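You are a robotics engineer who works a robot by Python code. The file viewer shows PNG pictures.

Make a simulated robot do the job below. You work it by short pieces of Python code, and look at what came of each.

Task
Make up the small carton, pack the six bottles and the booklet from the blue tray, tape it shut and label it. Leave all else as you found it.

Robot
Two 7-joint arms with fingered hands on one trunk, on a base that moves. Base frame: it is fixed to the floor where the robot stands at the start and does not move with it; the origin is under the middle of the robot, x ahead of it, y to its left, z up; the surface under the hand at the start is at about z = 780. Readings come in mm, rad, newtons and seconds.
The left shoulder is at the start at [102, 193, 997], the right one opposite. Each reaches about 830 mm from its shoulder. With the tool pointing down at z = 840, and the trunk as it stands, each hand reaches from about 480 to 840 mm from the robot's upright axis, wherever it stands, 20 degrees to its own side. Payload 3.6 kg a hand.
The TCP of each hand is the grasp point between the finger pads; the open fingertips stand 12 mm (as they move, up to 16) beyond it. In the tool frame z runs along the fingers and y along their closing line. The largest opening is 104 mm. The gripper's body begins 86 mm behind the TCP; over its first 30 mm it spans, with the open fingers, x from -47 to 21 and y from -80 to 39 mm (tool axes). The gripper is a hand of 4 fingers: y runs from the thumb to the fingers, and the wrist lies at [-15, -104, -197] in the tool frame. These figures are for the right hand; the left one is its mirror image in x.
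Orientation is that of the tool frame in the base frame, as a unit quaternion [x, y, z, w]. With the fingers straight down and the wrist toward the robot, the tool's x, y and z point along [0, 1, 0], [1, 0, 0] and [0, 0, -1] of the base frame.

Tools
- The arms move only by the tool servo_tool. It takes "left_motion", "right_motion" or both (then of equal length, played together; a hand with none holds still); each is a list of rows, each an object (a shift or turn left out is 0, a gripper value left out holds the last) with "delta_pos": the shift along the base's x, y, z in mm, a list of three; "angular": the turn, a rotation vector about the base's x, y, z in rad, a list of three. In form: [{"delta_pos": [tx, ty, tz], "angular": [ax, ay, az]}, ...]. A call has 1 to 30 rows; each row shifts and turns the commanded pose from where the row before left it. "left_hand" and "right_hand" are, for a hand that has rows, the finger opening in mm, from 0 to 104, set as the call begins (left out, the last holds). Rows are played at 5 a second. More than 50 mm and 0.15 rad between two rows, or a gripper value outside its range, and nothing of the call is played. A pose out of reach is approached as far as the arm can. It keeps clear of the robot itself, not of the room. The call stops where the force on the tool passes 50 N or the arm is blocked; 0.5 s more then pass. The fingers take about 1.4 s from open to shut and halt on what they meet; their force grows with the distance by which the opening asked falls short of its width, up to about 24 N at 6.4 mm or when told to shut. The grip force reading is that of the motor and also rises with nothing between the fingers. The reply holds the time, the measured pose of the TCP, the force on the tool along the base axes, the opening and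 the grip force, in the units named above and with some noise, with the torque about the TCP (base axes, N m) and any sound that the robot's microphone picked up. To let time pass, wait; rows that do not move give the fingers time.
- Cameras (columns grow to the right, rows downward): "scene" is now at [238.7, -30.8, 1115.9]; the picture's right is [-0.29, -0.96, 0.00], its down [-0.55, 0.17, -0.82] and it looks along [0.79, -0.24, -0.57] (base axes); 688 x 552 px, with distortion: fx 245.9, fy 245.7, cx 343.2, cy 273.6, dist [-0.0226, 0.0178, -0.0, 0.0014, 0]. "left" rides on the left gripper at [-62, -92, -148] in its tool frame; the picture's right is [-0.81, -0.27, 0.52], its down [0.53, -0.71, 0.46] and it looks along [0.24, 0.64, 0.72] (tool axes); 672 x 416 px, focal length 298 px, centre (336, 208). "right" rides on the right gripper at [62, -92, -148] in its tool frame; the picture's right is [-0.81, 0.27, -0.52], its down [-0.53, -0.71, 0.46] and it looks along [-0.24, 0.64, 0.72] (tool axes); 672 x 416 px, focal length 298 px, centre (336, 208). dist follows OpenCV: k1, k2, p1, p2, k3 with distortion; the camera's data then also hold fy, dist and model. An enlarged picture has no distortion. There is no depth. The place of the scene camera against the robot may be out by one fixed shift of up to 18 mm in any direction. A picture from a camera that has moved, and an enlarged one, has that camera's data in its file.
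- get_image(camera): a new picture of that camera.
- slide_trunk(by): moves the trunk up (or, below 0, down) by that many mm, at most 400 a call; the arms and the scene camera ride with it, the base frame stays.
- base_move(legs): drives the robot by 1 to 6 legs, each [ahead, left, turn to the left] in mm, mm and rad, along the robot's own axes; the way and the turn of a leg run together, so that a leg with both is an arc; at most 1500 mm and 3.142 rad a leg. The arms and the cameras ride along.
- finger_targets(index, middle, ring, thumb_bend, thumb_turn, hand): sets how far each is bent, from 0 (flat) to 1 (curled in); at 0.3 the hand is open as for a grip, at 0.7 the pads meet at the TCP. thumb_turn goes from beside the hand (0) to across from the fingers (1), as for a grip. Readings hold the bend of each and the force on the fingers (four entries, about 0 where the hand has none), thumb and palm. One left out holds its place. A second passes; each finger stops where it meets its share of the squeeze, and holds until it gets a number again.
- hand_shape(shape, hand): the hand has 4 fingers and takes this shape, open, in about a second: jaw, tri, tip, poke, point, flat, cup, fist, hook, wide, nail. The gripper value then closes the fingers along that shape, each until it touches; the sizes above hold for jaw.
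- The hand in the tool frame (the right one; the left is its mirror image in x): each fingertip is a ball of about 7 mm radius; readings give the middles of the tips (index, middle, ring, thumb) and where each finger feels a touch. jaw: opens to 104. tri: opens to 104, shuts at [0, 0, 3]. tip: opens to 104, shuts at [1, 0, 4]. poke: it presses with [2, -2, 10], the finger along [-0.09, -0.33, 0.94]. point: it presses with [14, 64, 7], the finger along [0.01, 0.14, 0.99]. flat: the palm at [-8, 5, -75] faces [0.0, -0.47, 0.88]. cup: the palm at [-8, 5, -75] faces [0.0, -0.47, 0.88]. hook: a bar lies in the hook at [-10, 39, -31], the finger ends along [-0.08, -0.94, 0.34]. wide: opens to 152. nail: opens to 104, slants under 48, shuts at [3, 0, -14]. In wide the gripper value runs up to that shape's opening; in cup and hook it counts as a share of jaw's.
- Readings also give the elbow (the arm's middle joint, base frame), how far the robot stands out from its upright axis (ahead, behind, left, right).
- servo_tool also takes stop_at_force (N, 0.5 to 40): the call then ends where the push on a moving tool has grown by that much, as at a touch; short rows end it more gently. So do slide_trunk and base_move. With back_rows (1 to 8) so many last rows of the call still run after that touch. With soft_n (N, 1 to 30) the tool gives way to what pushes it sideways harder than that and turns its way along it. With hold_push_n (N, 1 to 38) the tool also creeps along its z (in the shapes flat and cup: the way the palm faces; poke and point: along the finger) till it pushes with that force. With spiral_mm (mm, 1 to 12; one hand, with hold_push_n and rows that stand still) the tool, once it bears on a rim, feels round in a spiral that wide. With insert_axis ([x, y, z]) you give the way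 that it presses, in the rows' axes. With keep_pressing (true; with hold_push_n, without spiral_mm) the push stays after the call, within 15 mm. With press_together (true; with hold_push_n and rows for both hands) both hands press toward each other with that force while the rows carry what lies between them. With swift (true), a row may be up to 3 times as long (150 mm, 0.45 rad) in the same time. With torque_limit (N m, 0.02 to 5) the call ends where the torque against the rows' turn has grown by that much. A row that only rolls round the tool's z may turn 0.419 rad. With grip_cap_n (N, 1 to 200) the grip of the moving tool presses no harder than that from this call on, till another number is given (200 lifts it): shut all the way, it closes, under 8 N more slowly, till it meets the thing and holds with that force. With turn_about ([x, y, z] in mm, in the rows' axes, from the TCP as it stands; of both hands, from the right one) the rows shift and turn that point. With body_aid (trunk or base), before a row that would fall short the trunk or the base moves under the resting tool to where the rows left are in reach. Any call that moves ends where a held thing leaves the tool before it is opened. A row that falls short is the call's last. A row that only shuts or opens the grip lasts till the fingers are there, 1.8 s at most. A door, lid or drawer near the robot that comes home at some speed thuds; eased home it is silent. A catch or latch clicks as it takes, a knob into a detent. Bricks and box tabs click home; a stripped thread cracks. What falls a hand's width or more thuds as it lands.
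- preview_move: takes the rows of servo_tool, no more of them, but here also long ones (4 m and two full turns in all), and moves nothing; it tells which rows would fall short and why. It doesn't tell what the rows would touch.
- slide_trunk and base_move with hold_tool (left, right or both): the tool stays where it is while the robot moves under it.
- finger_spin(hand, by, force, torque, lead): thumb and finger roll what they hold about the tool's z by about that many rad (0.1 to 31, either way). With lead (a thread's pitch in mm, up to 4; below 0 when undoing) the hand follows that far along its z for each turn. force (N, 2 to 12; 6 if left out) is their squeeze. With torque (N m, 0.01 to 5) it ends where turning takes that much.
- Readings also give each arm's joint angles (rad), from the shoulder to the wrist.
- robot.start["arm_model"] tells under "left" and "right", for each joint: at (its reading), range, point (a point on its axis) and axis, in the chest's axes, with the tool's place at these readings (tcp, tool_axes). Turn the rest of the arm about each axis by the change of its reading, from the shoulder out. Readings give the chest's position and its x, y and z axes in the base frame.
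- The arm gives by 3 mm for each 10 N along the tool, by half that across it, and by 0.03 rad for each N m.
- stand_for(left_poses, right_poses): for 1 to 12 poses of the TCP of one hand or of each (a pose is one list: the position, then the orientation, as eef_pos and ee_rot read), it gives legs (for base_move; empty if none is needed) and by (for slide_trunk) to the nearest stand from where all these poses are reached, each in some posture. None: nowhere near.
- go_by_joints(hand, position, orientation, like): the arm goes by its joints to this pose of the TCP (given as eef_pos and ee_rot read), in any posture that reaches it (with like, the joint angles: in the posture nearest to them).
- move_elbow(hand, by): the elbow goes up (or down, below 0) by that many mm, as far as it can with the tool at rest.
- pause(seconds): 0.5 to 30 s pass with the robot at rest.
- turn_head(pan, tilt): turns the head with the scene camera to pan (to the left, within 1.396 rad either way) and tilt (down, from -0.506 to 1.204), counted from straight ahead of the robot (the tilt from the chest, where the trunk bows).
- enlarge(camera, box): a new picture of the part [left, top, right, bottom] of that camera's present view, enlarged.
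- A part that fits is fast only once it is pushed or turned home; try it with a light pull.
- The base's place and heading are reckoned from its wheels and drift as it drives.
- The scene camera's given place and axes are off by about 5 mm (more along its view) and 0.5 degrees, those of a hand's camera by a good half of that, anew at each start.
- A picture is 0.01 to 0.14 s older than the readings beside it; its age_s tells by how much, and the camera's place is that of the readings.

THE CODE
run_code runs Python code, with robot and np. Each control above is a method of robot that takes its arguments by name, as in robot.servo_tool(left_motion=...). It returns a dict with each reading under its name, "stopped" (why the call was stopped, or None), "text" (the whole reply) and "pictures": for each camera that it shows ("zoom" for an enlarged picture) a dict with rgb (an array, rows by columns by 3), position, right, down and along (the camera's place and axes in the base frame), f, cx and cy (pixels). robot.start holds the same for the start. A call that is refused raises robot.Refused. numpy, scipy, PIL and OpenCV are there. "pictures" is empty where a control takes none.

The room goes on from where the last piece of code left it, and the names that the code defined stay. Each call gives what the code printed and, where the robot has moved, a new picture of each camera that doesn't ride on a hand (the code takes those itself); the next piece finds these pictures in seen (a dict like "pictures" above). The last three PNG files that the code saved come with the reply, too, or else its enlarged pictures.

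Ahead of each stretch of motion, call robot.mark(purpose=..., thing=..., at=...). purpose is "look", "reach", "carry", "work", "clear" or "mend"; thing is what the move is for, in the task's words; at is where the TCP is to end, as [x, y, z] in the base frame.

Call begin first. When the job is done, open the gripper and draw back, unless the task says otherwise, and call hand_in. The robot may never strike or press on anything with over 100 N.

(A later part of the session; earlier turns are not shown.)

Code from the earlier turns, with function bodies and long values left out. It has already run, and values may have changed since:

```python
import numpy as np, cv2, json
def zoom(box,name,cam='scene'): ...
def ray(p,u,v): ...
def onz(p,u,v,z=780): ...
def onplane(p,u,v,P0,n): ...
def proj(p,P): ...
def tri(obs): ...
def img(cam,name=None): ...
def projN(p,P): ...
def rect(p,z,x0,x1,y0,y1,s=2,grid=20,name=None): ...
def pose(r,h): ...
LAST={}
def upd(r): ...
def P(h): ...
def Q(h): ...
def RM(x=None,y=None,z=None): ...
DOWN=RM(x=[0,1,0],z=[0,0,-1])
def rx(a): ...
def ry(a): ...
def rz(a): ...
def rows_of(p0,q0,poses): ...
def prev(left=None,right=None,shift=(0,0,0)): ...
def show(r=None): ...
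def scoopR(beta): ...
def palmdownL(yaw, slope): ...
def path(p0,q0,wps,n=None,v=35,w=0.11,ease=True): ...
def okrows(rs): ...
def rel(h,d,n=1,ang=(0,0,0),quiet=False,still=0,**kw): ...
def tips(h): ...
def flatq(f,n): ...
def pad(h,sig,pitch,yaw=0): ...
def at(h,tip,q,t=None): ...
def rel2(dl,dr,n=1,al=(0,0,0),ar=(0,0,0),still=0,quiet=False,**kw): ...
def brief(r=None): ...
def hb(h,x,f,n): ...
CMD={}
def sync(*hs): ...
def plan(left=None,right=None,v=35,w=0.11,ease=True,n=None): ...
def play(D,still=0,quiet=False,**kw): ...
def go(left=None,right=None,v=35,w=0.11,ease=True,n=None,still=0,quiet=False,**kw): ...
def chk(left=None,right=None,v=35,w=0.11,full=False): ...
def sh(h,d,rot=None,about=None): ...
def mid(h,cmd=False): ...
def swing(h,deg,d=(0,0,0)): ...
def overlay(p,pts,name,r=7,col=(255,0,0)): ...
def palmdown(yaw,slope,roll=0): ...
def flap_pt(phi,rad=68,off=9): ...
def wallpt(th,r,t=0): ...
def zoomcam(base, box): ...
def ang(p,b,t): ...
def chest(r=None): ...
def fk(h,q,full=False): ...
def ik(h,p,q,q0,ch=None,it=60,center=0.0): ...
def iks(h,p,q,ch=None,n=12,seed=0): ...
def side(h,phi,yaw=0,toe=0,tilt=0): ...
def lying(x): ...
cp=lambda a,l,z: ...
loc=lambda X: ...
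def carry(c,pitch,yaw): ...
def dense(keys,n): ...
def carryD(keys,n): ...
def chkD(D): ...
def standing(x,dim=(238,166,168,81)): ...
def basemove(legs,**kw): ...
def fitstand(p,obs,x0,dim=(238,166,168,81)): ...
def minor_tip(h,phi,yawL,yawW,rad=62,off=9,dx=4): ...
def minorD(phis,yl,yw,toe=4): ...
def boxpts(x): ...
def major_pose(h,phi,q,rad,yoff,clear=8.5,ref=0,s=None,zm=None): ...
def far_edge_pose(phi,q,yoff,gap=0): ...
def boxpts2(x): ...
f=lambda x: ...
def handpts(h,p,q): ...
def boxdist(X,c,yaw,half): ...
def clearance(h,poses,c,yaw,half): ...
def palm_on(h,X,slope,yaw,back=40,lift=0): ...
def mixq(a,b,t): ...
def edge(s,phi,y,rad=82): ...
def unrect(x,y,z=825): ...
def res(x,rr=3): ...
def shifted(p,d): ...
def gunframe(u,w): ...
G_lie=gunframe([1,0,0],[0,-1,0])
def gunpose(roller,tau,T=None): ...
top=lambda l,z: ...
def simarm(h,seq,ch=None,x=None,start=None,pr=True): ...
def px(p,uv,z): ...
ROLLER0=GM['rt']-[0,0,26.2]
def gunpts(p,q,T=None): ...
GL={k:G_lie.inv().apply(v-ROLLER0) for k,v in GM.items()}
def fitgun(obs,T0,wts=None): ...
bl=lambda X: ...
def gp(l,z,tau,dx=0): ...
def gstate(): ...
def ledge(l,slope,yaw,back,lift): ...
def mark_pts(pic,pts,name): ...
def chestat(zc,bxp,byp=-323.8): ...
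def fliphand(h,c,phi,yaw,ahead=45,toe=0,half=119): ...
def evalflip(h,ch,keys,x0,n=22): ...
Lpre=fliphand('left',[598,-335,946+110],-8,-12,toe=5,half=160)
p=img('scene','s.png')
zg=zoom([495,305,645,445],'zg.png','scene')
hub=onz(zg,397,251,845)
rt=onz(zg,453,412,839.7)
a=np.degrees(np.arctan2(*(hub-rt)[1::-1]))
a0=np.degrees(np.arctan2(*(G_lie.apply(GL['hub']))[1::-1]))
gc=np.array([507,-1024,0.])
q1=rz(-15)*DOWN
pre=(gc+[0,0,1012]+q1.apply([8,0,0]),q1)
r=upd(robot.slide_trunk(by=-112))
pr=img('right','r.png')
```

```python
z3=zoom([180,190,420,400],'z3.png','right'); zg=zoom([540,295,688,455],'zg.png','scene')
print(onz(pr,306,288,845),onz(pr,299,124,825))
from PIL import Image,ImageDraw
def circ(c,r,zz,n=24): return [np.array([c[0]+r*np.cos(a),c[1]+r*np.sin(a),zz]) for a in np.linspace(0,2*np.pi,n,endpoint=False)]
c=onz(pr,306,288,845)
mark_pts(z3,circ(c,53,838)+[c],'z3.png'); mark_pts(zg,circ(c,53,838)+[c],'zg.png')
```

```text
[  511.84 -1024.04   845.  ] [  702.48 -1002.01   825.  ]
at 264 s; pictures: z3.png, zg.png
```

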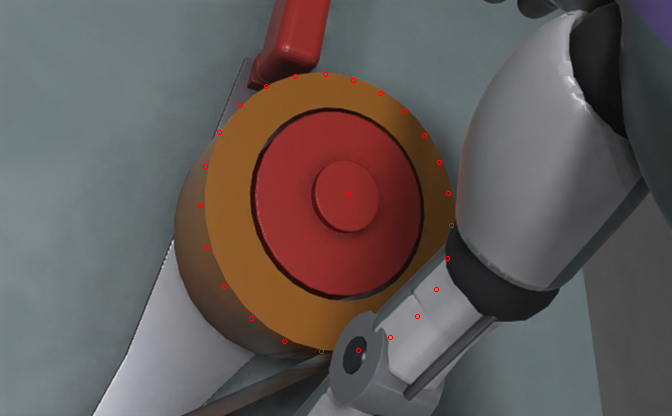

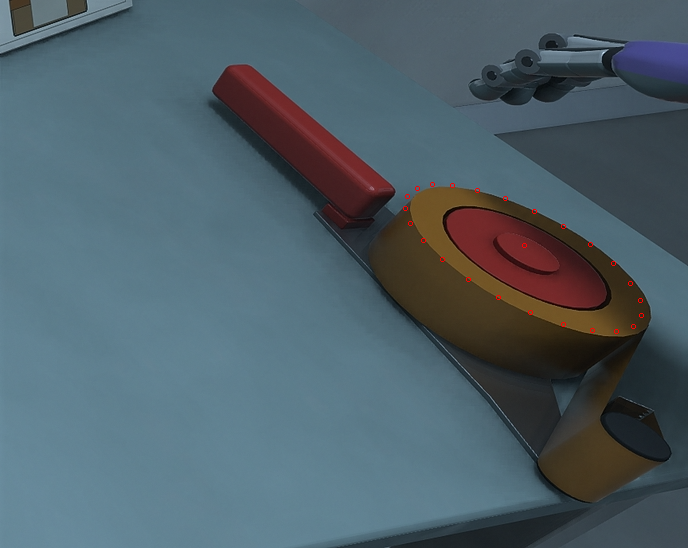

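```python
pt,qt=P('right'),Q('right')
def tool_onx(u,v,x0):
    o=qt.inv().apply(pr['position']-pt); d=qt.inv().apply(ray(pr,u,v)[1] if isinstance(ray(pr,u,v),tuple) else ray(pr,u,v))
    return o+d*(x0-o[0])/d[0]
for nm,uv in[('grasp ball',(362,325)),('grasp disc',(320,350)),('grasp tip',(297,378)),('open ball',(382,330)),('open disc',(324,374))]:
    print(nm,tool_onx(*uv,0).round(0),tool_onx(*uv,5).round(0))
print([qt.inv().apply(np.array(t)-pt).round(1) for t in tips('right')])
# index finger joints from the scene camera, on the plane of that finger
n_=qt.apply([1,0,0])
for uv in[(480,88),(492,76),(528,62),(608,62)]:
    print(qt.inv().apply(onplane(zg,*uv,pt+8*n_,n_)-pt).round(0))
```

```text
grasp ball [  0. -46. -48.] [  5. -50. -56.]
grasp disc [  0. -52. -17.] [  5. -56. -28.]
grasp tip [  0. -64.  -2.] [  5. -66. -14.]
open ball [  0. -50. -61.] [  5. -54. -68.]
open disc [  0. -63. -27.] [  5. -65. -37.]
[array([ 6.6, 77. , -9.2]), array([-11.1,  76.1,  -8.4]), array([-28. ,  78.9, -11.9]), array([  0.4, -77.6,  -9.5])]
[  8.  74. -13.]
[  8.  74. -25.]
[  8.  64. -46.]
[  8.  33. -75.]
at 264 s; pictures: none, as the robot has not moved
```

```python
gc=np.array([511,-1024.5,0.])
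q1=rz(-15)*ry(-12)*DOWN
Gp=(gc+[0,0,808]+q1.apply([8,0,0]),q1)
chk(right=[(Gp[0]+[0,0,45],q1),Gp],v=15)
robot.mark(purpose="mend",thing="tape gun that fell on the table",at=[float(a) for a in Gp[0]])
r=go(right=[(Gp[0]+[0,0,45],q1),Gp],v=14,w=0.07,quiet=True)
print(LAST['right_contact_force'],LAST['right_finger forces'])
r=go(right=[Gp],n=1,still=8,right_hand=0,quiet=True)
def gripinfo():
    pt,qt=P('right'),Q('right')
    print('F',LAST['right_contact_force'],'T',LAST['right_wrist_torque'],'ff',LAST['right_finger forces'],'gap',LAST['right_finger_gap'],'bend',LAST['right_bend'])
    print('tips',[np.round(t).tolist() for t in tips('right')],'\ntips(tool)',[qt.inv().apply(np.array(t)-pt).round(0).tolist() for t in tips('right')],'touch',r.get('right_touch'))
gripinfo()
prA=img('right','r.png'); zA=zoom([200,150,440,410],'z3.png','right')
```

```text
8 rows: every row is in reach
[-2.6, -0.4, 3.3] [0.6, 0.0, 0.0, 0.0, 2.9, 0.0]
F [1.2, -1.2, 7.1] T [0.07, -0.01, 0.13] ff [12.6, 6.4, 0.8, 0.0, 15.3, 0.1] gap 128.2 bend [0.23, 0.25, 0.26, 0.06, 1.0]
tips [[582.0, -1026.0, 833.0], [575.0, -1043.0, 829.0], [567.0, -1058.0, 829.0], [454.0, -1001.0, 800.0]] 
tips(tool) [[7.0, 72.0, -6.0], [-11.0, 69.0, -3.0], [-27.0, 65.0, -4.0], [-0.0, -63.0, -1.0]] touch [[6.6, 66.8, -9.2], [-10.7, 64.2, -3.8], [-24.0, 61.2, -9.5], [3.7, -48.5, -33.8]]
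at 268 s; pictures: scene, r.png, z3.png
```

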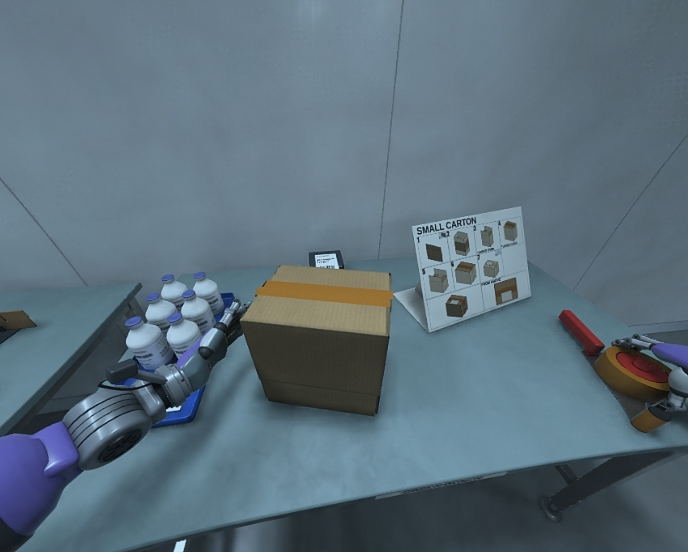

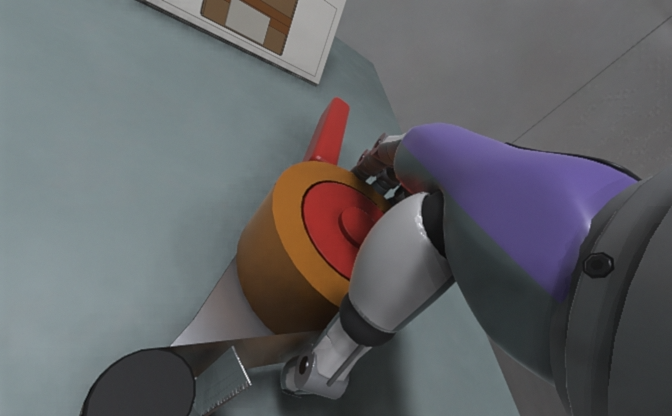

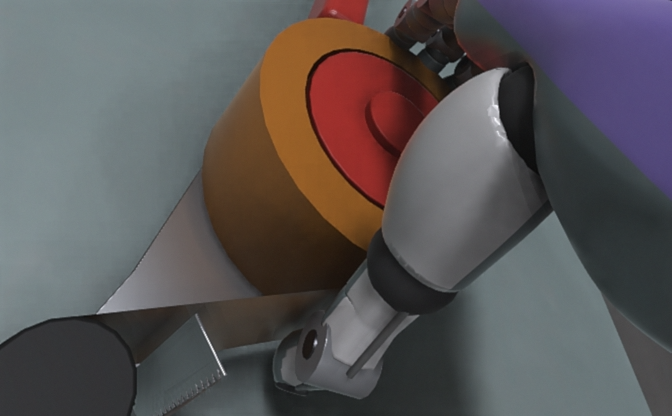

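```python
zg=zoom([540,295,688,455],'zg.png','scene'); zB=zoom([60,280,360,416],'zB.png','right')
print(P('right'))
```

```text
[  513.2 -1015.6   812.1]
at 268 s; pictures: zg.png, zB.png
```

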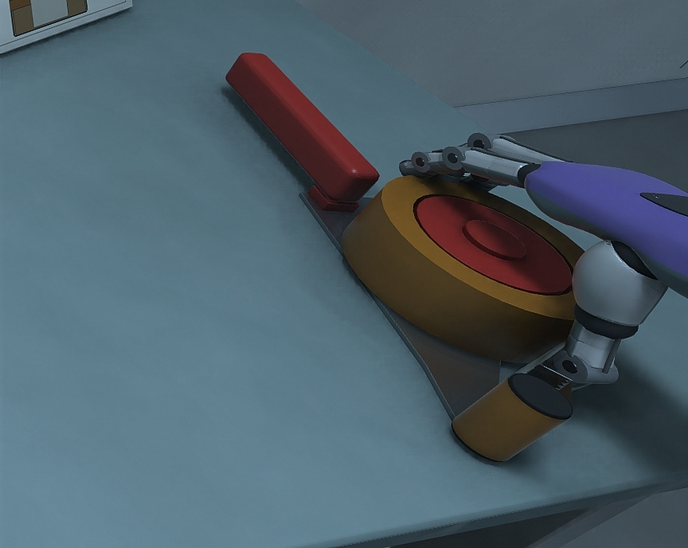

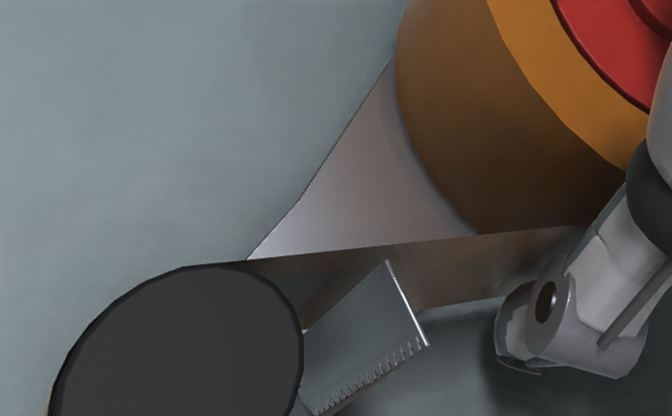

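```python
hub=tri([(zg,493,237),(zA,398,122)]); print('hub',hub)
hubz=onz(zg,493,237,845); rt=onz(zg,541,396,839.7); print(hubz,rt,onz(zA,398,122,845),onz(zB,178,375,839.7),onz(zB,427,345,838))
pt,qt=P('right'),Q('right')
for t in r['right_touch']:
    X=pt+qt.apply(t); print(X.round(1),np.linalg.norm(X[:2]-hubz[:2]).round(1))
mark_pts(zA,circ(hubz,53,838)+[pt+qt.apply(t) for t in r['right_touch']],'z3.png')
mark_pts(zg,circ(hubz,53,838)+[pt+qt.apply(t) for t in r['right_touch']],'zg.png')
```

```text
hub (array([  520.17, -1012.76,   843.2 ]), [0.4, 0.4])
[  519.5  -1010.83   845.  ] [ 429.73 -935.5   839.7 ] [  517.57 -1010.63   845.  ] [ 431.99 -934.62  839.7 ] [ 437.97 -963.44  838.  ]
[  576.2 -1025.2   835.2] 58.5
[  570.4 -1041.6   829.4] 59.5
[  563.1 -1053.4   834.3] 60.9
[ 461.4 -998.3  834.9] 59.5
at 268 s; pictures: z3.png, zg.png
```

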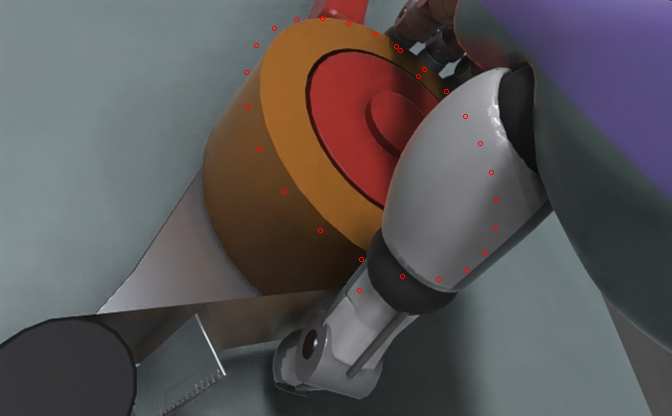

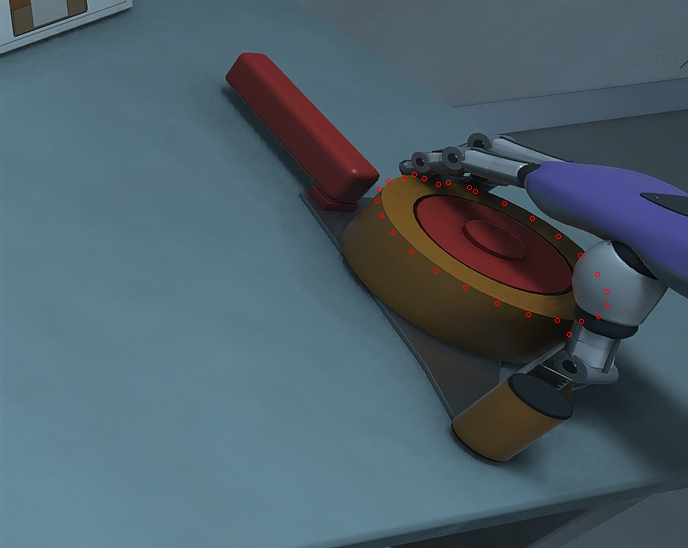

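```python
gc=np.array([519,-1011.5,0.]); psi=-15
q1=rz(psi)*ry(-9)*DOWN; yh=rz(psi).apply([1,0,0])
Gp=(gc+[0,0,803.5]+q1.apply([4,0,0])-8.5*yh,q1); print(Gp[0]-P('right'))
robot.mark(purpose="mend",thing="tape gun that fell on the table",at=[float(a) for a in Gp[0]])
r=go(right=[(CMD['right'][0]+[0,0,3],CMD['right'][1])],n=2,right_hand=150,quiet=True)
r=go(right=[(Gp[0]+[0,0,8],q1),Gp],n=5,quiet=True)
print(LAST['right_contact_force'],LAST['right_finger forces'],P('right'))
r=go(right=[Gp],n=1,still=8,right_hand=0,quiet=True)
gripinfo(); print(P('right'))
pt,qt=P('right'),Q('right'); print([(pt+qt.apply(t)).round(1) for t in r['right_touch']])
zA=zoom([200,150,440,410],'z3.png','right'); zg=zoom([540,295,688,455],'zg.png','scene')
```

```text
[-1.38 10.16 -8.6 ]
[-1.4, 0.6, 1.6] [0.3, 0.1, 0.0, 0.0, 2.1, 0.0] [  510.9 -1005.4   805.2]
F [3.1, -0.8, 9.1] T [-0.05, -0.36, 0.09] ff [17.2, 7.2, 2.0, 0.0, 18.1, 0.0] gap 127.3 bend [0.25, 0.25, 0.25, 0.0, 1.0]
tips [[581.0, -1017.0, 825.0], [577.0, -1033.0, 822.0], [570.0, -1048.0, 825.0], [447.0, -989.0, 801.0]] 
tips(tool) [[6.0, 70.0, -5.0], [-11.0, 69.0, -1.0], [-27.0, 67.0, -5.0], [-1.0, -69.0, -4.0]] touch [[5.6, 65.1, -13.0], [-9.8, 64.6, -3.4], [-26.9, 61.9, -14.6], [1.3, -51.3, -33.3]]
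[  513.8 -1005.5   808.9]
[array([  575.2, -1015.9,   832.5]), array([  572.4, -1031.1,   823. ]), array([  563.6, -1046.5,   833.6]), array([ 459.9, -989.9,  833.2])]
at 273 s; pictures: scene, z3.png, zg.png
```

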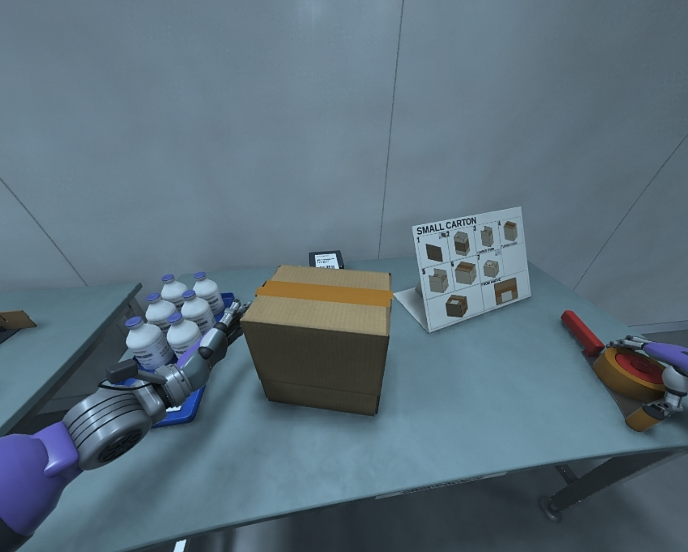

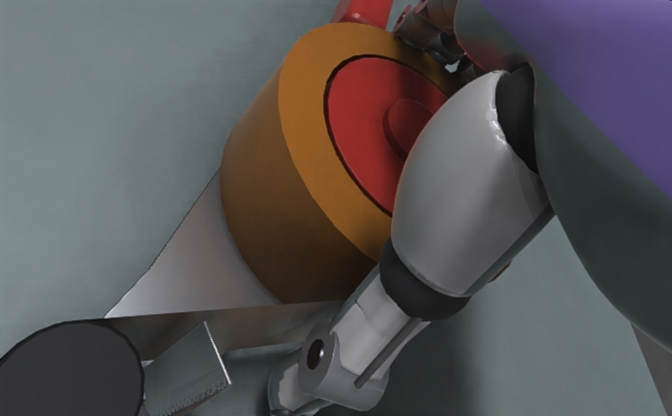

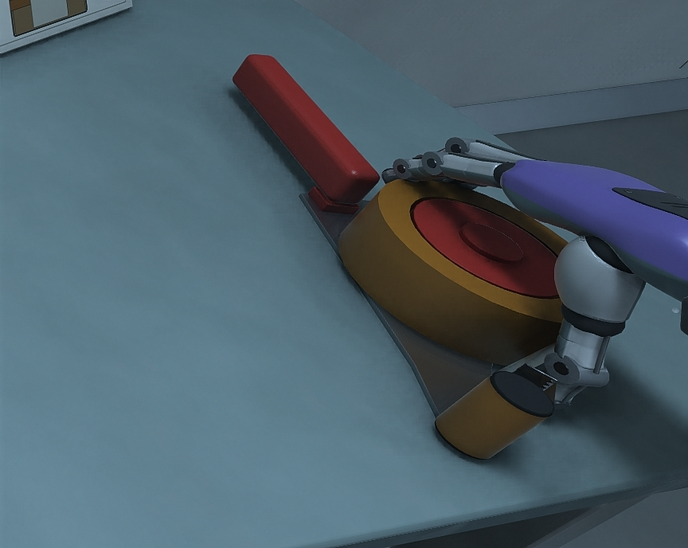

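```python
robot.mark(purpose="mend",thing="tape gun back to its place",at=[565,-744,812])
r=go(right=[(Gp[0]+[0,0,25],q1)],n=5,still=3,quiet=True)
gripinfo(); print(P('right'))
zA=zoom([200,150,440,410],'z3.png','right'); zg=zoom([540,285,688,445],'zg.png','scene')
```

```text
F [-0.8, 0.1, -4.2] T [-0.04, 0.06, -0.01] ff [17.1, 9.9, 0.9, 0.0, 30.4, 0.1] gap 97.9 bend [0.29, 0.32, 0.36, 0.34, 0.97]
tips [[571.0, -1015.0, 836.0], [563.0, -1032.0, 831.0], [554.0, -1044.0, 835.0], [454.0, -991.0, 818.0]] 
tips(tool) [[6.0, 60.0, 2.0], [-13.0, 55.0, 6.0], [-27.0, 50.0, 1.0], [-1.0, -61.0, 1.0]] touch [[5.8, 54.6, -0.8], [-10.1, 51.1, 4.8], [-25.3, 46.5, -0.2], [2.2, -48.5, -23.0]]
[  512.6 -1005.2   828.6]
at 275 s; pictures: scene, z3.png, zg.png
```

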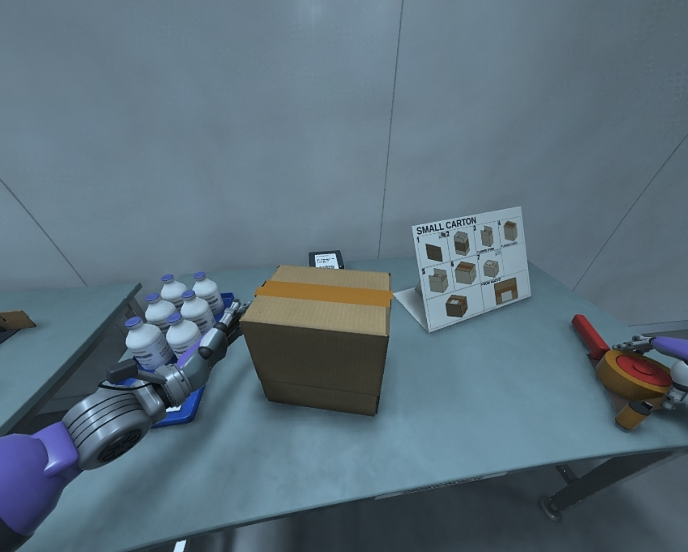

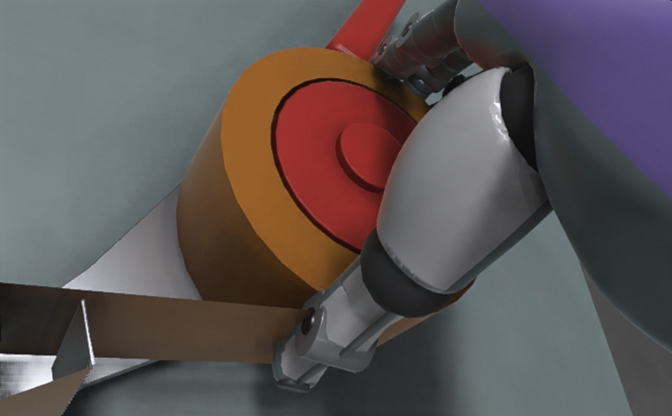

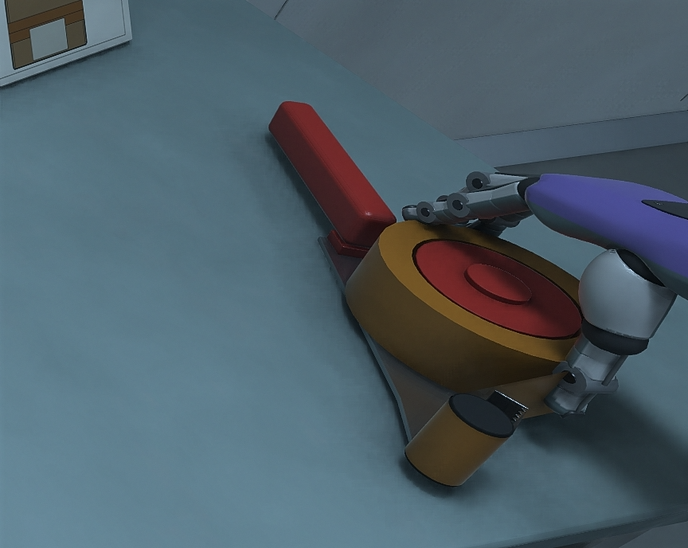

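```python
zB=zoom([20,260,320,416],'zB.png','right'); pr=img('right','r.png')
G0g=rz(62)*G_lie; o0=np.array([515,-1005,822.])-G0g.apply([-45.52,112.76,0])
T0=(G0g.inv().apply(P('right')-o0),G0g.inv()*Q('right'))
T3=fitgun([(zg,'hub',np.array([499,282]),1),(zg,'rt',np.array([481,415]),1),(zA,'hub',np.array([372,155]),1),(zg,'hend',np.array([283,118]),0.4)],T0)
o,G=gunpts(P('right'),Q('right'),T3); print(o,G.as_matrix().round(2))
mark_pts(pr,[o+G.apply(v) for v in GL.values()],'r.png'); mark_pts(zg,[o+G.apply(v) for v in GL.values()],'zg.png')
```

```text
shift [-3.   15.3   3.37] rot [-0.65  3.83 -4.03] res [ 0.6 -0.2 -0.4 -0.  -0.1  0.3 -0.8 -0. ]
[ 433.81 -896.58  825.37] [[ 0.53  0.85 -0.07]
 [ 0.85 -0.53 -0.01]
 [-0.04 -0.05 -1.  ]]
at 275 s; pictures: zB.png, r.png, zg.png
```

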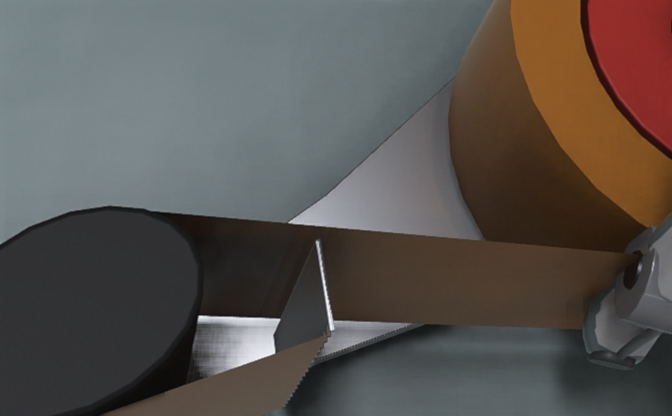

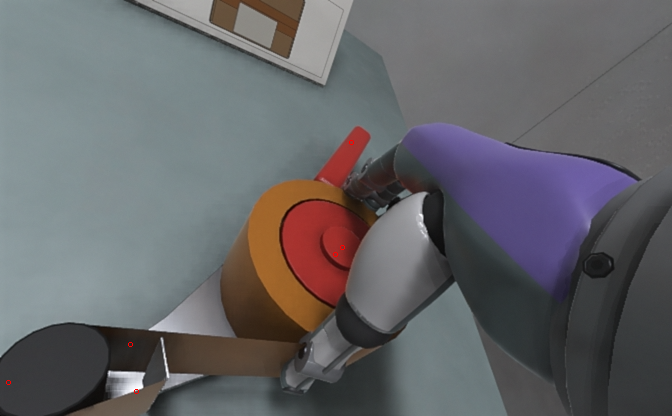

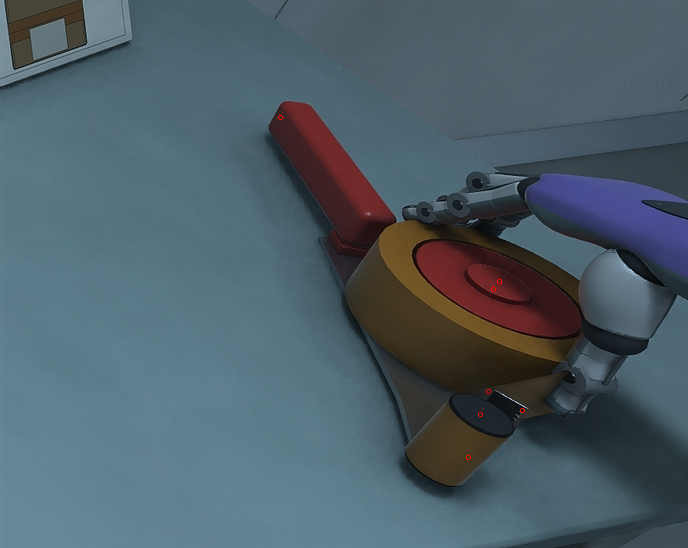

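```python
T3=fitgun([(zg,'hub',np.array([499,282]),1),(zg,'rt',np.array([481,415]),1),(zA,'hub',np.array([372,155]),1),(zg,'hend',np.array([283,118]),0.3),(pr,'rt',np.array([50,372]),1),(pr,'bt',np.array([167,377]),1),(pr,'bs',np.array([162,338]),1)],T3)
o,G=gunpts(P('right'),Q('right'),T3); print(o,G.as_matrix().round(2))
u_=G.apply([1,0,0]); yawg=np.degrees(np.arctan2(u_[1],u_[0])); cnow=o+G.apply([-45.52,112.76,0]); print(yawg,cnow)
ctar=ROLLER0+G_lie.apply([-45.52,112.76,0]); print(ctar)
def gunmove(s,dz):
    R=rz(-yawg*s); c=cnow+(ctar-cnow)*s*np.array([1,1,0])+[0,0,dz]
    return (c+R.apply(CMD['right'][0]-cnow),R*CMD['right'][1])
WR=[gunmove(0.08,10),gunmove(0.5,14),gunmove(0.94,10),gunmove(1,3)]
for w_ in WR:
    o_,G_=gunpts(*w_,T3); print(w_[0].round(0),o_.round(0),(o_+G_.apply(GL['hend'])).round(0))
chk(right=WR,v=20,w=0.08)
```

```text
shift [ 3.32 -6.75 -4.22] rot [0.39 0.01 0.27] res [-1.  -1.2 -0.5 -1.9  2.4  1.4 -1.   0.1  0.9  0.5 -0.7  1.7 -1.7  0.8]
[ 437.13 -903.33  821.15] [[ 0.52  0.85 -0.07]
 [ 0.85 -0.53 -0.  ]
 [-0.04 -0.06 -1.  ]]
58.318372819657995 [  508.92 -1001.37   816.54]
[ 563.5 -745.   813.5]
[ 516. -985.  838.] [ 449. -877.  831.] [  692. -1047.   814.]
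[ 537. -878.  842.] [ 521. -752.  835.] [  672. -1008.   818.]
[ 559. -765.  838.] [ 599. -645.  831.] [ 624. -940.  814.]
[ 562. -750.  832.] [ 609. -632.  824.] [ 616. -928.  807.]
15 rows: every row is in reach
at 275 s; pictures: scene
```

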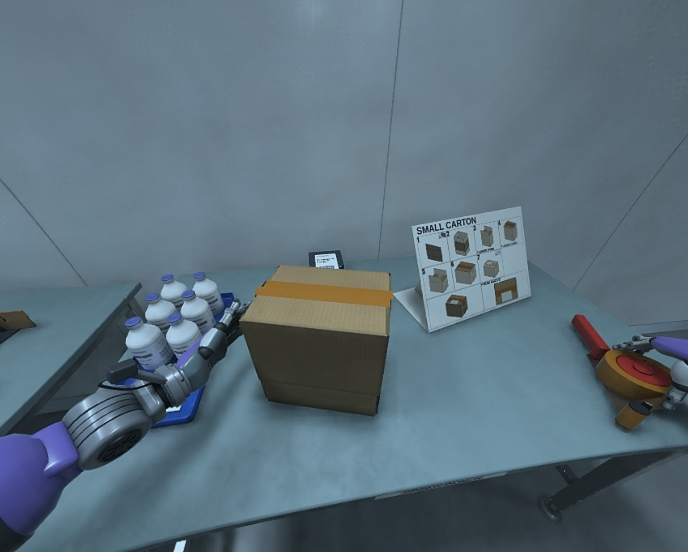

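```python
print('card corner',onz(pr,324,86,783))
robot.mark(purpose="mend",thing="tape gun back to its place",at=[float(a) for a in gunmove(1,-5)[0]])
r=go(right=WR+[gunmove(1,-6)],v=20,w=0.08,quiet=True); gripinfo(); print(P('right'))
pr=img('right','r.png')
```

```text
card corner [  837.02 -1025.14   783.  ]
F [-1.6, 1.6, 3.7] T [-0.39, -0.25, -0.03] ff [17.0, 11.0, 3.8, 0.0, 28.4, 0.0] gap 97.8 bend [0.29, 0.33, 0.37, 0.34, 0.97]
tips [[581.0, -805.0, 833.0], [564.0, -806.0, 828.0], [548.0, -804.0, 831.0], [544.0, -691.0, 813.0]] 
tips(tool) [[4.0, 60.0, 2.0], [-13.0, 55.0, 6.0], [-28.0, 49.0, 2.0], [0.0, -61.0, 1.0]] touch [[4.8, 53.5, -1.8], [-10.8, 50.7, 5.4], [-25.9, 44.5, 0.6], [1.8, -49.2, -22.8]]
[ 560.5 -749.   824.6]
at 278 s; pictures: scene, r.png
```

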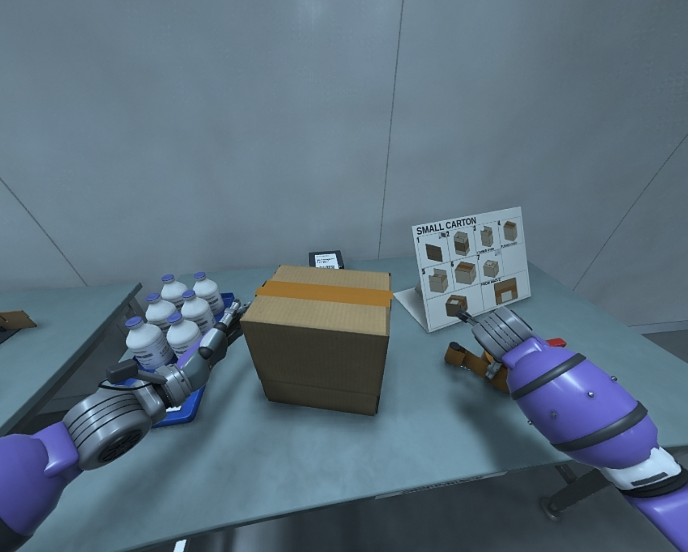

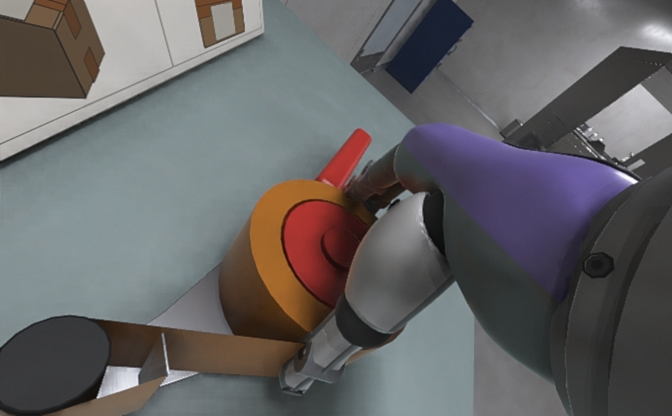

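```python
robot.mark(purpose="clear",thing="tape gun",at=[555,-715,920])
r=go(right=[CMD['right']],n=1,still=3,right_hand=135,quiet=True)
q_=CMD['right'][1]
r=go(right=[(CMD['right'][0]+[0,0,45],q_),(np.array([550,-705,925.]),rz(20)*q_)],v=30,quiet=True)
r=upd(robot.hand_shape(shape='flat',hand='right')); print(r['stopped'])
z=zoom([230,250,410,425],'z1.png','scene'); zg=zoom([430,310,590,420],'zg.png','scene')
```

```text
None
at 284 s; pictures: scene, z1.png, zg.png
```

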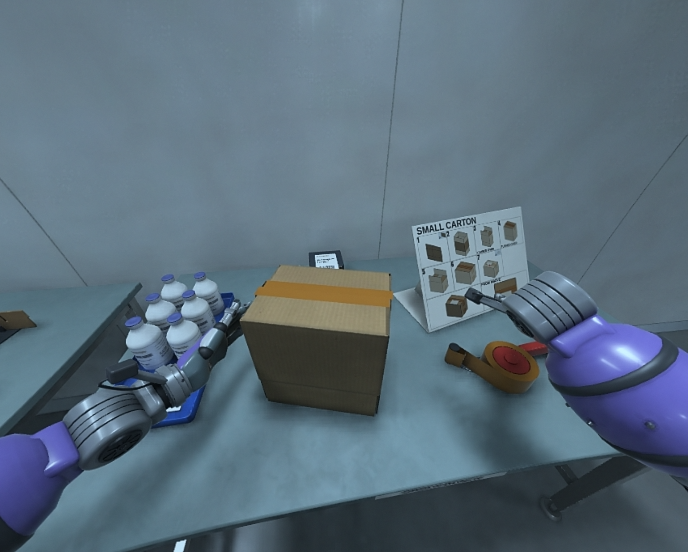

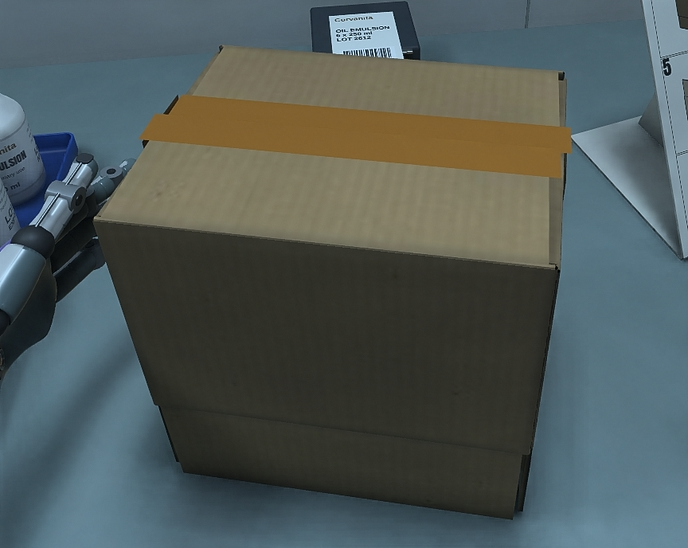

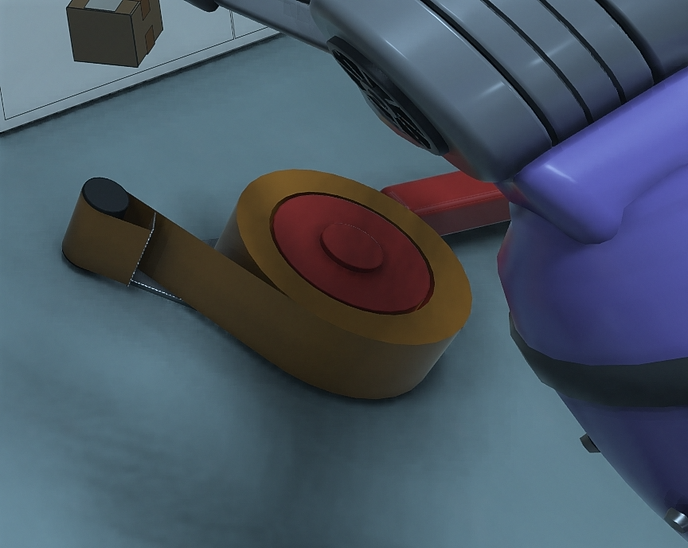

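```python
print('gun',onz(zg,353,244,845),onz(zg,105,194,839.7))
cs=[onz(z,u,v,1027) for u,v in[(95,220),(559,268),(566,73),(221,46)]]; print(np.round(cs,1),[bl(c).round(1) for c in cs])
cB=np.mean(cs,0); d1=(cs[0]-cs[1]+cs[3]-cs[2])/2; d2=(cs[3]-cs[0]+cs[2]-cs[1])/2
print(cB,np.degrees(np.arctan2(-d1[0],d1[1])),np.degrees(np.arctan2(d2[1],d2[0])),np.linalg.norm(d1),np.linalg.norm(d2))
YW=np.degrees(np.arctan2(d2[1],d2[0])); cF=np.array([cB[0],cB[1],946.])
Rpre=fliphand('right',cF-[10,0,0],-8,YW,toe=5,half=150)
W1=((CMD['right'][0]+Rpre[0])/2+[-10,-40,35],mixq(CMD['right'][1],Rpre[1],0.6))
R_,n,D=plan(right=[W1,Rpre],v=35,w=0.13)
print(n,clearance('right',D['right'],np.r_[cB[:2],904],-12,[83,122,125]),[round(min(X[2]-r_ for X,r_ in handpts('right',*d))) for d in D['right']])
print(clearance('right',D['right'],[580,-730,812],0,[75,130,33]))
chkD(D); simarm('right',[W1,Rpre]); print(LAST['left_joint angles'])
```

```text
gun [ 560.34 -747.52  845.  ] [ 608.1  -637.82  839.7 ]
[[ 552.9 -199.  1027. ]
 [ 497.1 -429.8 1027. ]
 [ 660.  -476.9 1027. ]
 [ 717.3 -245.5 1027. ]] [array([ -82.6,  123.4, 1027. ]), array([ -89.2, -114. , 1027. ]), array([  79.9, -126.2, 1027. ]), array([  87.9,  112.1, 1027. ])]
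[ 606.82 -337.8  1027.  ] -13.768045225855733 -15.962316665360625 237.91050063359592 170.20752175925932
14 [113, 131, 146, 157, 165, 171, 173, 173, 167, 145, 118, 86, 52, 32] [956, 963, 966, 967, 966, 964, 960, 954, 948, 941, 934, 925, 916, 911]
[111, 118, 121, 122, 121, 119, 115, 109, 103, 96, 89, 87, 104, 118]
True every row is in reach
[ 529. -602.  979.] [ 0.24  0.76  0.26  2.43  0.52 -1.19  1.62] 0.0 [ 104. -737.  964.] 0.08 wrist [ 343. -640. 1096.]
[ 528. -420.  963.] [ 0.13  0.19 -0.15  2.33  0.13 -0.52  1.65] 0.0 [  54. -572.  887.] 0.18 wrist [ 323. -507.  972.]
[0.831, 1.021, -0.812, 1.936, 0.682, 0.01, 1.909]
at 284 s; pictures: scene
```

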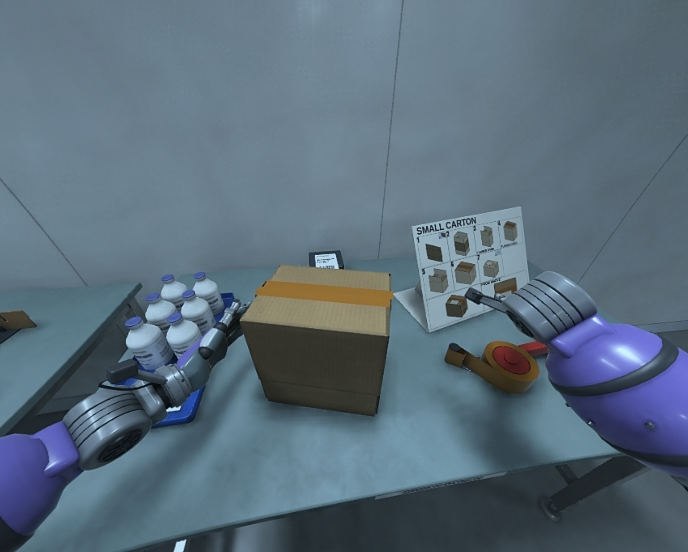

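```python
YW=-15.5
FH=lambda h,c,phi,yaw,half: fliphand(h,c,phi,yaw,ahead=25,toe=3,half=half)
robot.mark(purpose="reach",thing="carton, to turn it over",at=[float(a) for a in FH('right',cF,-8,YW,112)[0]])
W1=(np.array([545,-600,985.]),W1[1])
R_,n,D=plan(right=[W1,FH('right',cF,-8,YW,150),FH('right',cF,-8,YW,126)],v=35,w=0.13)
D['left']=[CMD['left']]*(n-6)+path(*CMD['left'],[FH('left',cF,-8,YW,126)],n=6)
chkD(D)
r=play(D,quiet=True)
r=go(left=[FH('left',cF,-8,YW,112)],right=[FH('right',cF,-8,YW,112)],n=4,still=1)
pr=img('right','r.png')
```

```text
True every row is in reach
t 288.7 None
left [565.4, -263.4, 965.9] F [0.8, 7.8, -0.9] ff [1.5, 1.5, 1.2, 0.0, 4.2, 0.1] bend [0.0, 0.0, 0.0, 0.32, 0.0]
   tips [[656.4, -220.1, 967.7], [665.8, -222.0, 944.1], [651.8, -219.6, 922.1], [617.7, -207.0, 1000.9]]
right [532.7, -378.6, 967.2] F [-2.1, -8.4, -0.3] ff [2.1, 2.1, 1.7, 0.1, 2.6, 0.1] bend [0.0, 0.0, 0.0, 0.7, 0.0]
   tips [[589.4, -463.0, 969.3], [597.0, -465.4, 943.8], [584.3, -462.6, 923.8], [549.9, -452.8, 1002.3]]
at 289 s; pictures: scene, r.png
```

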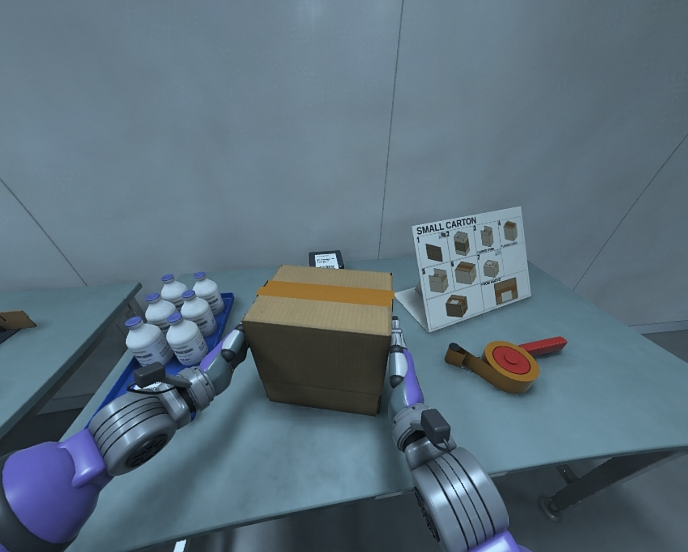

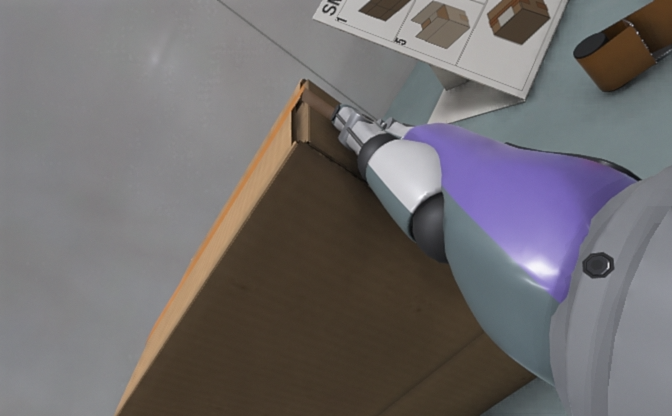

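```python
def flipD(K,n,half=112):
    ks=dense(K,n); return ks,{h:[FH(h,k[:3],k[3],k[4],half) for k in ks] for h in('left','right')}
def lowest(k,th0):
    th=np.radians(-(k[3]+8)+th0); pts=[(s*83,zz) for s in(-1,1) for zz in(-166,83)]
    return k[2]+min(-x*np.sin(th)+zz*np.cos(th) for x,zz in pts)
K1=[[cF[0],cF[1],946,-8,YW],[603,-337,978,-18,-13],[594,-336,982,-42,-9],[584,-335,948,-70,-4],[576,-335,893,-92,-1],[575,-335,863,-98,0]]
ks,D=flipD(K1,18); print([round(lowest(k,0)) for k in ks])
ok=chkD(D)
```

```text
[786, 795, 800, 800, 797, 796, 797, 799, 798, 797, 797, 797, 796, 793, 790, 786, 782, 780]
False every row is in reach
at 289 s; pictures: scene
```

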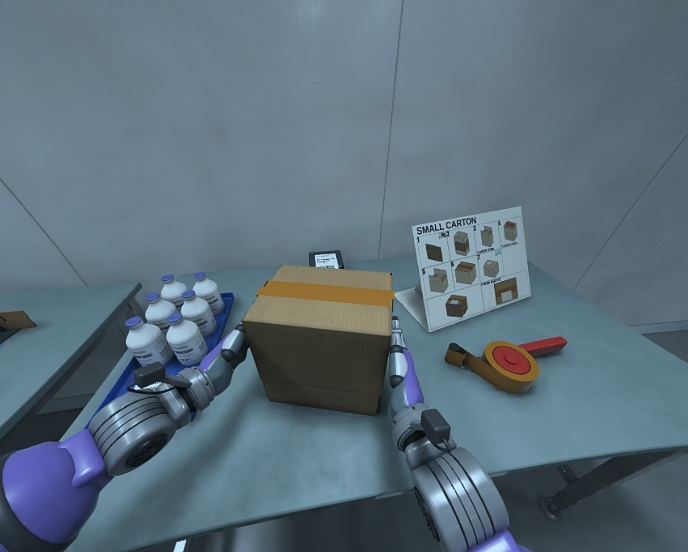

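```python
ks,D=flipD(K1,22)
for h in('left','right'):
    print(h,LAST[h+'_joint angles']); simarm(h,D[h][3::6]+[D[h][-1]])
ok=chkD(D)
```

```text
left [0.735, 0.894, -0.695, 2.021, 0.609, -0.148, 1.874]
[ 561. -268. 1004.] [ 0.78  0.9  -0.6   2.17  0.7  -0.45  1.93] 0.0 [214. 101. 998.] 0.35 wrist [ 422.  -97. 1037.]
[ 566. -275. 1033.] [ 1.15  0.76 -0.58  2.17  1.05 -1.28  2.22] 0.0 [ 295.   72. 1021.] 0.35 wrist [ 458. -125. 1158.]
[ 587. -278.  972.] [ 1.49  0.66 -0.91  1.69  1.47 -1.51  2.39] 0.0 [ 359.   40. 1068.] 0.49 wrist [ 567. -143. 1149.]
[ 595. -278.  924.] [ 1.53  0.6  -1.05  1.46  1.59 -1.5   2.34] 0.0 [ 371.   24. 1070.] 0.51 wrist [ 605. -144. 1102.]
[ 595. -278.  924.] [ 1.55  0.62 -1.09  1.46  1.61 -1.47  2.34] 0.0 [ 372.   26. 1076.] 0.54 wrist [ 605. -144. 1102.]
right [0.169, 0.099, -0.29, 2.313, -0.182, -0.562, 1.808]
[ 534. -379. 1004.] [ 0.32  0.17 -0.3   2.44 -0.03 -0.93  1.84] 0.0 [ 109. -562.  878.] 0.07 wrist [ 333. -468. 1037.]
[ 551. -387. 1033.] [ 0.88  0.33 -0.23  2.36  0.6  -1.75  2.2 ] 0.0 [ 271. -611.  927.] 0.15 wrist [ 407. -503. 1158.]
[ 584. -392.  972.] [ 1.34  0.63 -0.69  1.74  1.36 -1.63  2.41] 0.0 [ 343. -686. 1037.] 0.37 wrist [ 556. -525. 1149.]
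[ 595. -392.  924.] [ 1.45  0.59 -0.9   1.46  1.52 -1.59  2.3 ] 0.0 [ 361. -674. 1053.] 0.42 wrist [ 605. -526. 1102.]
[ 595. -392.  924.] [ 1.48  0.62 -0.96  1.46  1.56 -1.55  2.3 ] 0.0 [ 362. -679. 1062.] 0.45 wrist [ 605. -526. 1102.]
True every row is in reach
at 289 s; pictures: scene
```

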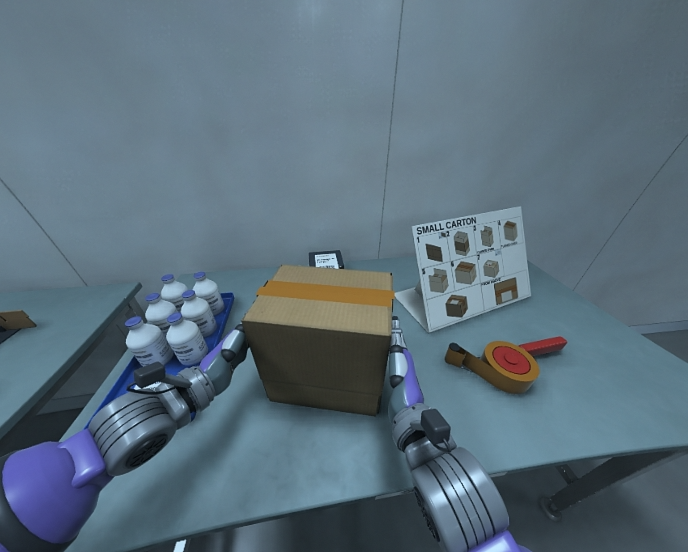

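```python
K1=[[cF[0],cF[1],946,-8,YW],[611,-337,979,-18,-12],[610,-336,983,-42,-8],[598,-335,949,-70,-3],[583,-335,894,-92,-0.5],[580,-335,863,-98,0]]
ks,D=flipD(K1,22); ok=chkD(D)
robot.mark(purpose="carry",thing="carton, turned onto its side",at=[float(a) for a in D['right'][-1][0]])
r=play(D,still=1)
z=zoom([230,280,420,470],'z1.png','scene')
```

```text
True every row is in reach
t 293.8 None
left [599.6, -272.7, 922.5] F [0.5, 10.5, 2.4] ff [1.2, 2.4, 2.1, 0.0, 5.1, 0.1] bend [0.0, 0.01, 0.0, 0.7, 0.0]
   tips [[600.6, -208.7, 845.8], [578.5, -209.2, 839.1], [557.1, -209.0, 850.3], [637.4, -205.9, 888.3]]
right [599.8, -396.9, 922.8] F [0.5, -8.5, 4.3] ff [3.2, 4.6, 0.7, 0.0, 0.0, 0.0] bend [0.01, 0.01, 0.01, 0.32, 0.0]
   tips [[601.0, -461.8, 848.0], [576.5, -462.5, 840.4], [556.1, -461.4, 853.0], [635.9, -465.1, 888.1]]
at 294 s; pictures: scene, z1.png
```

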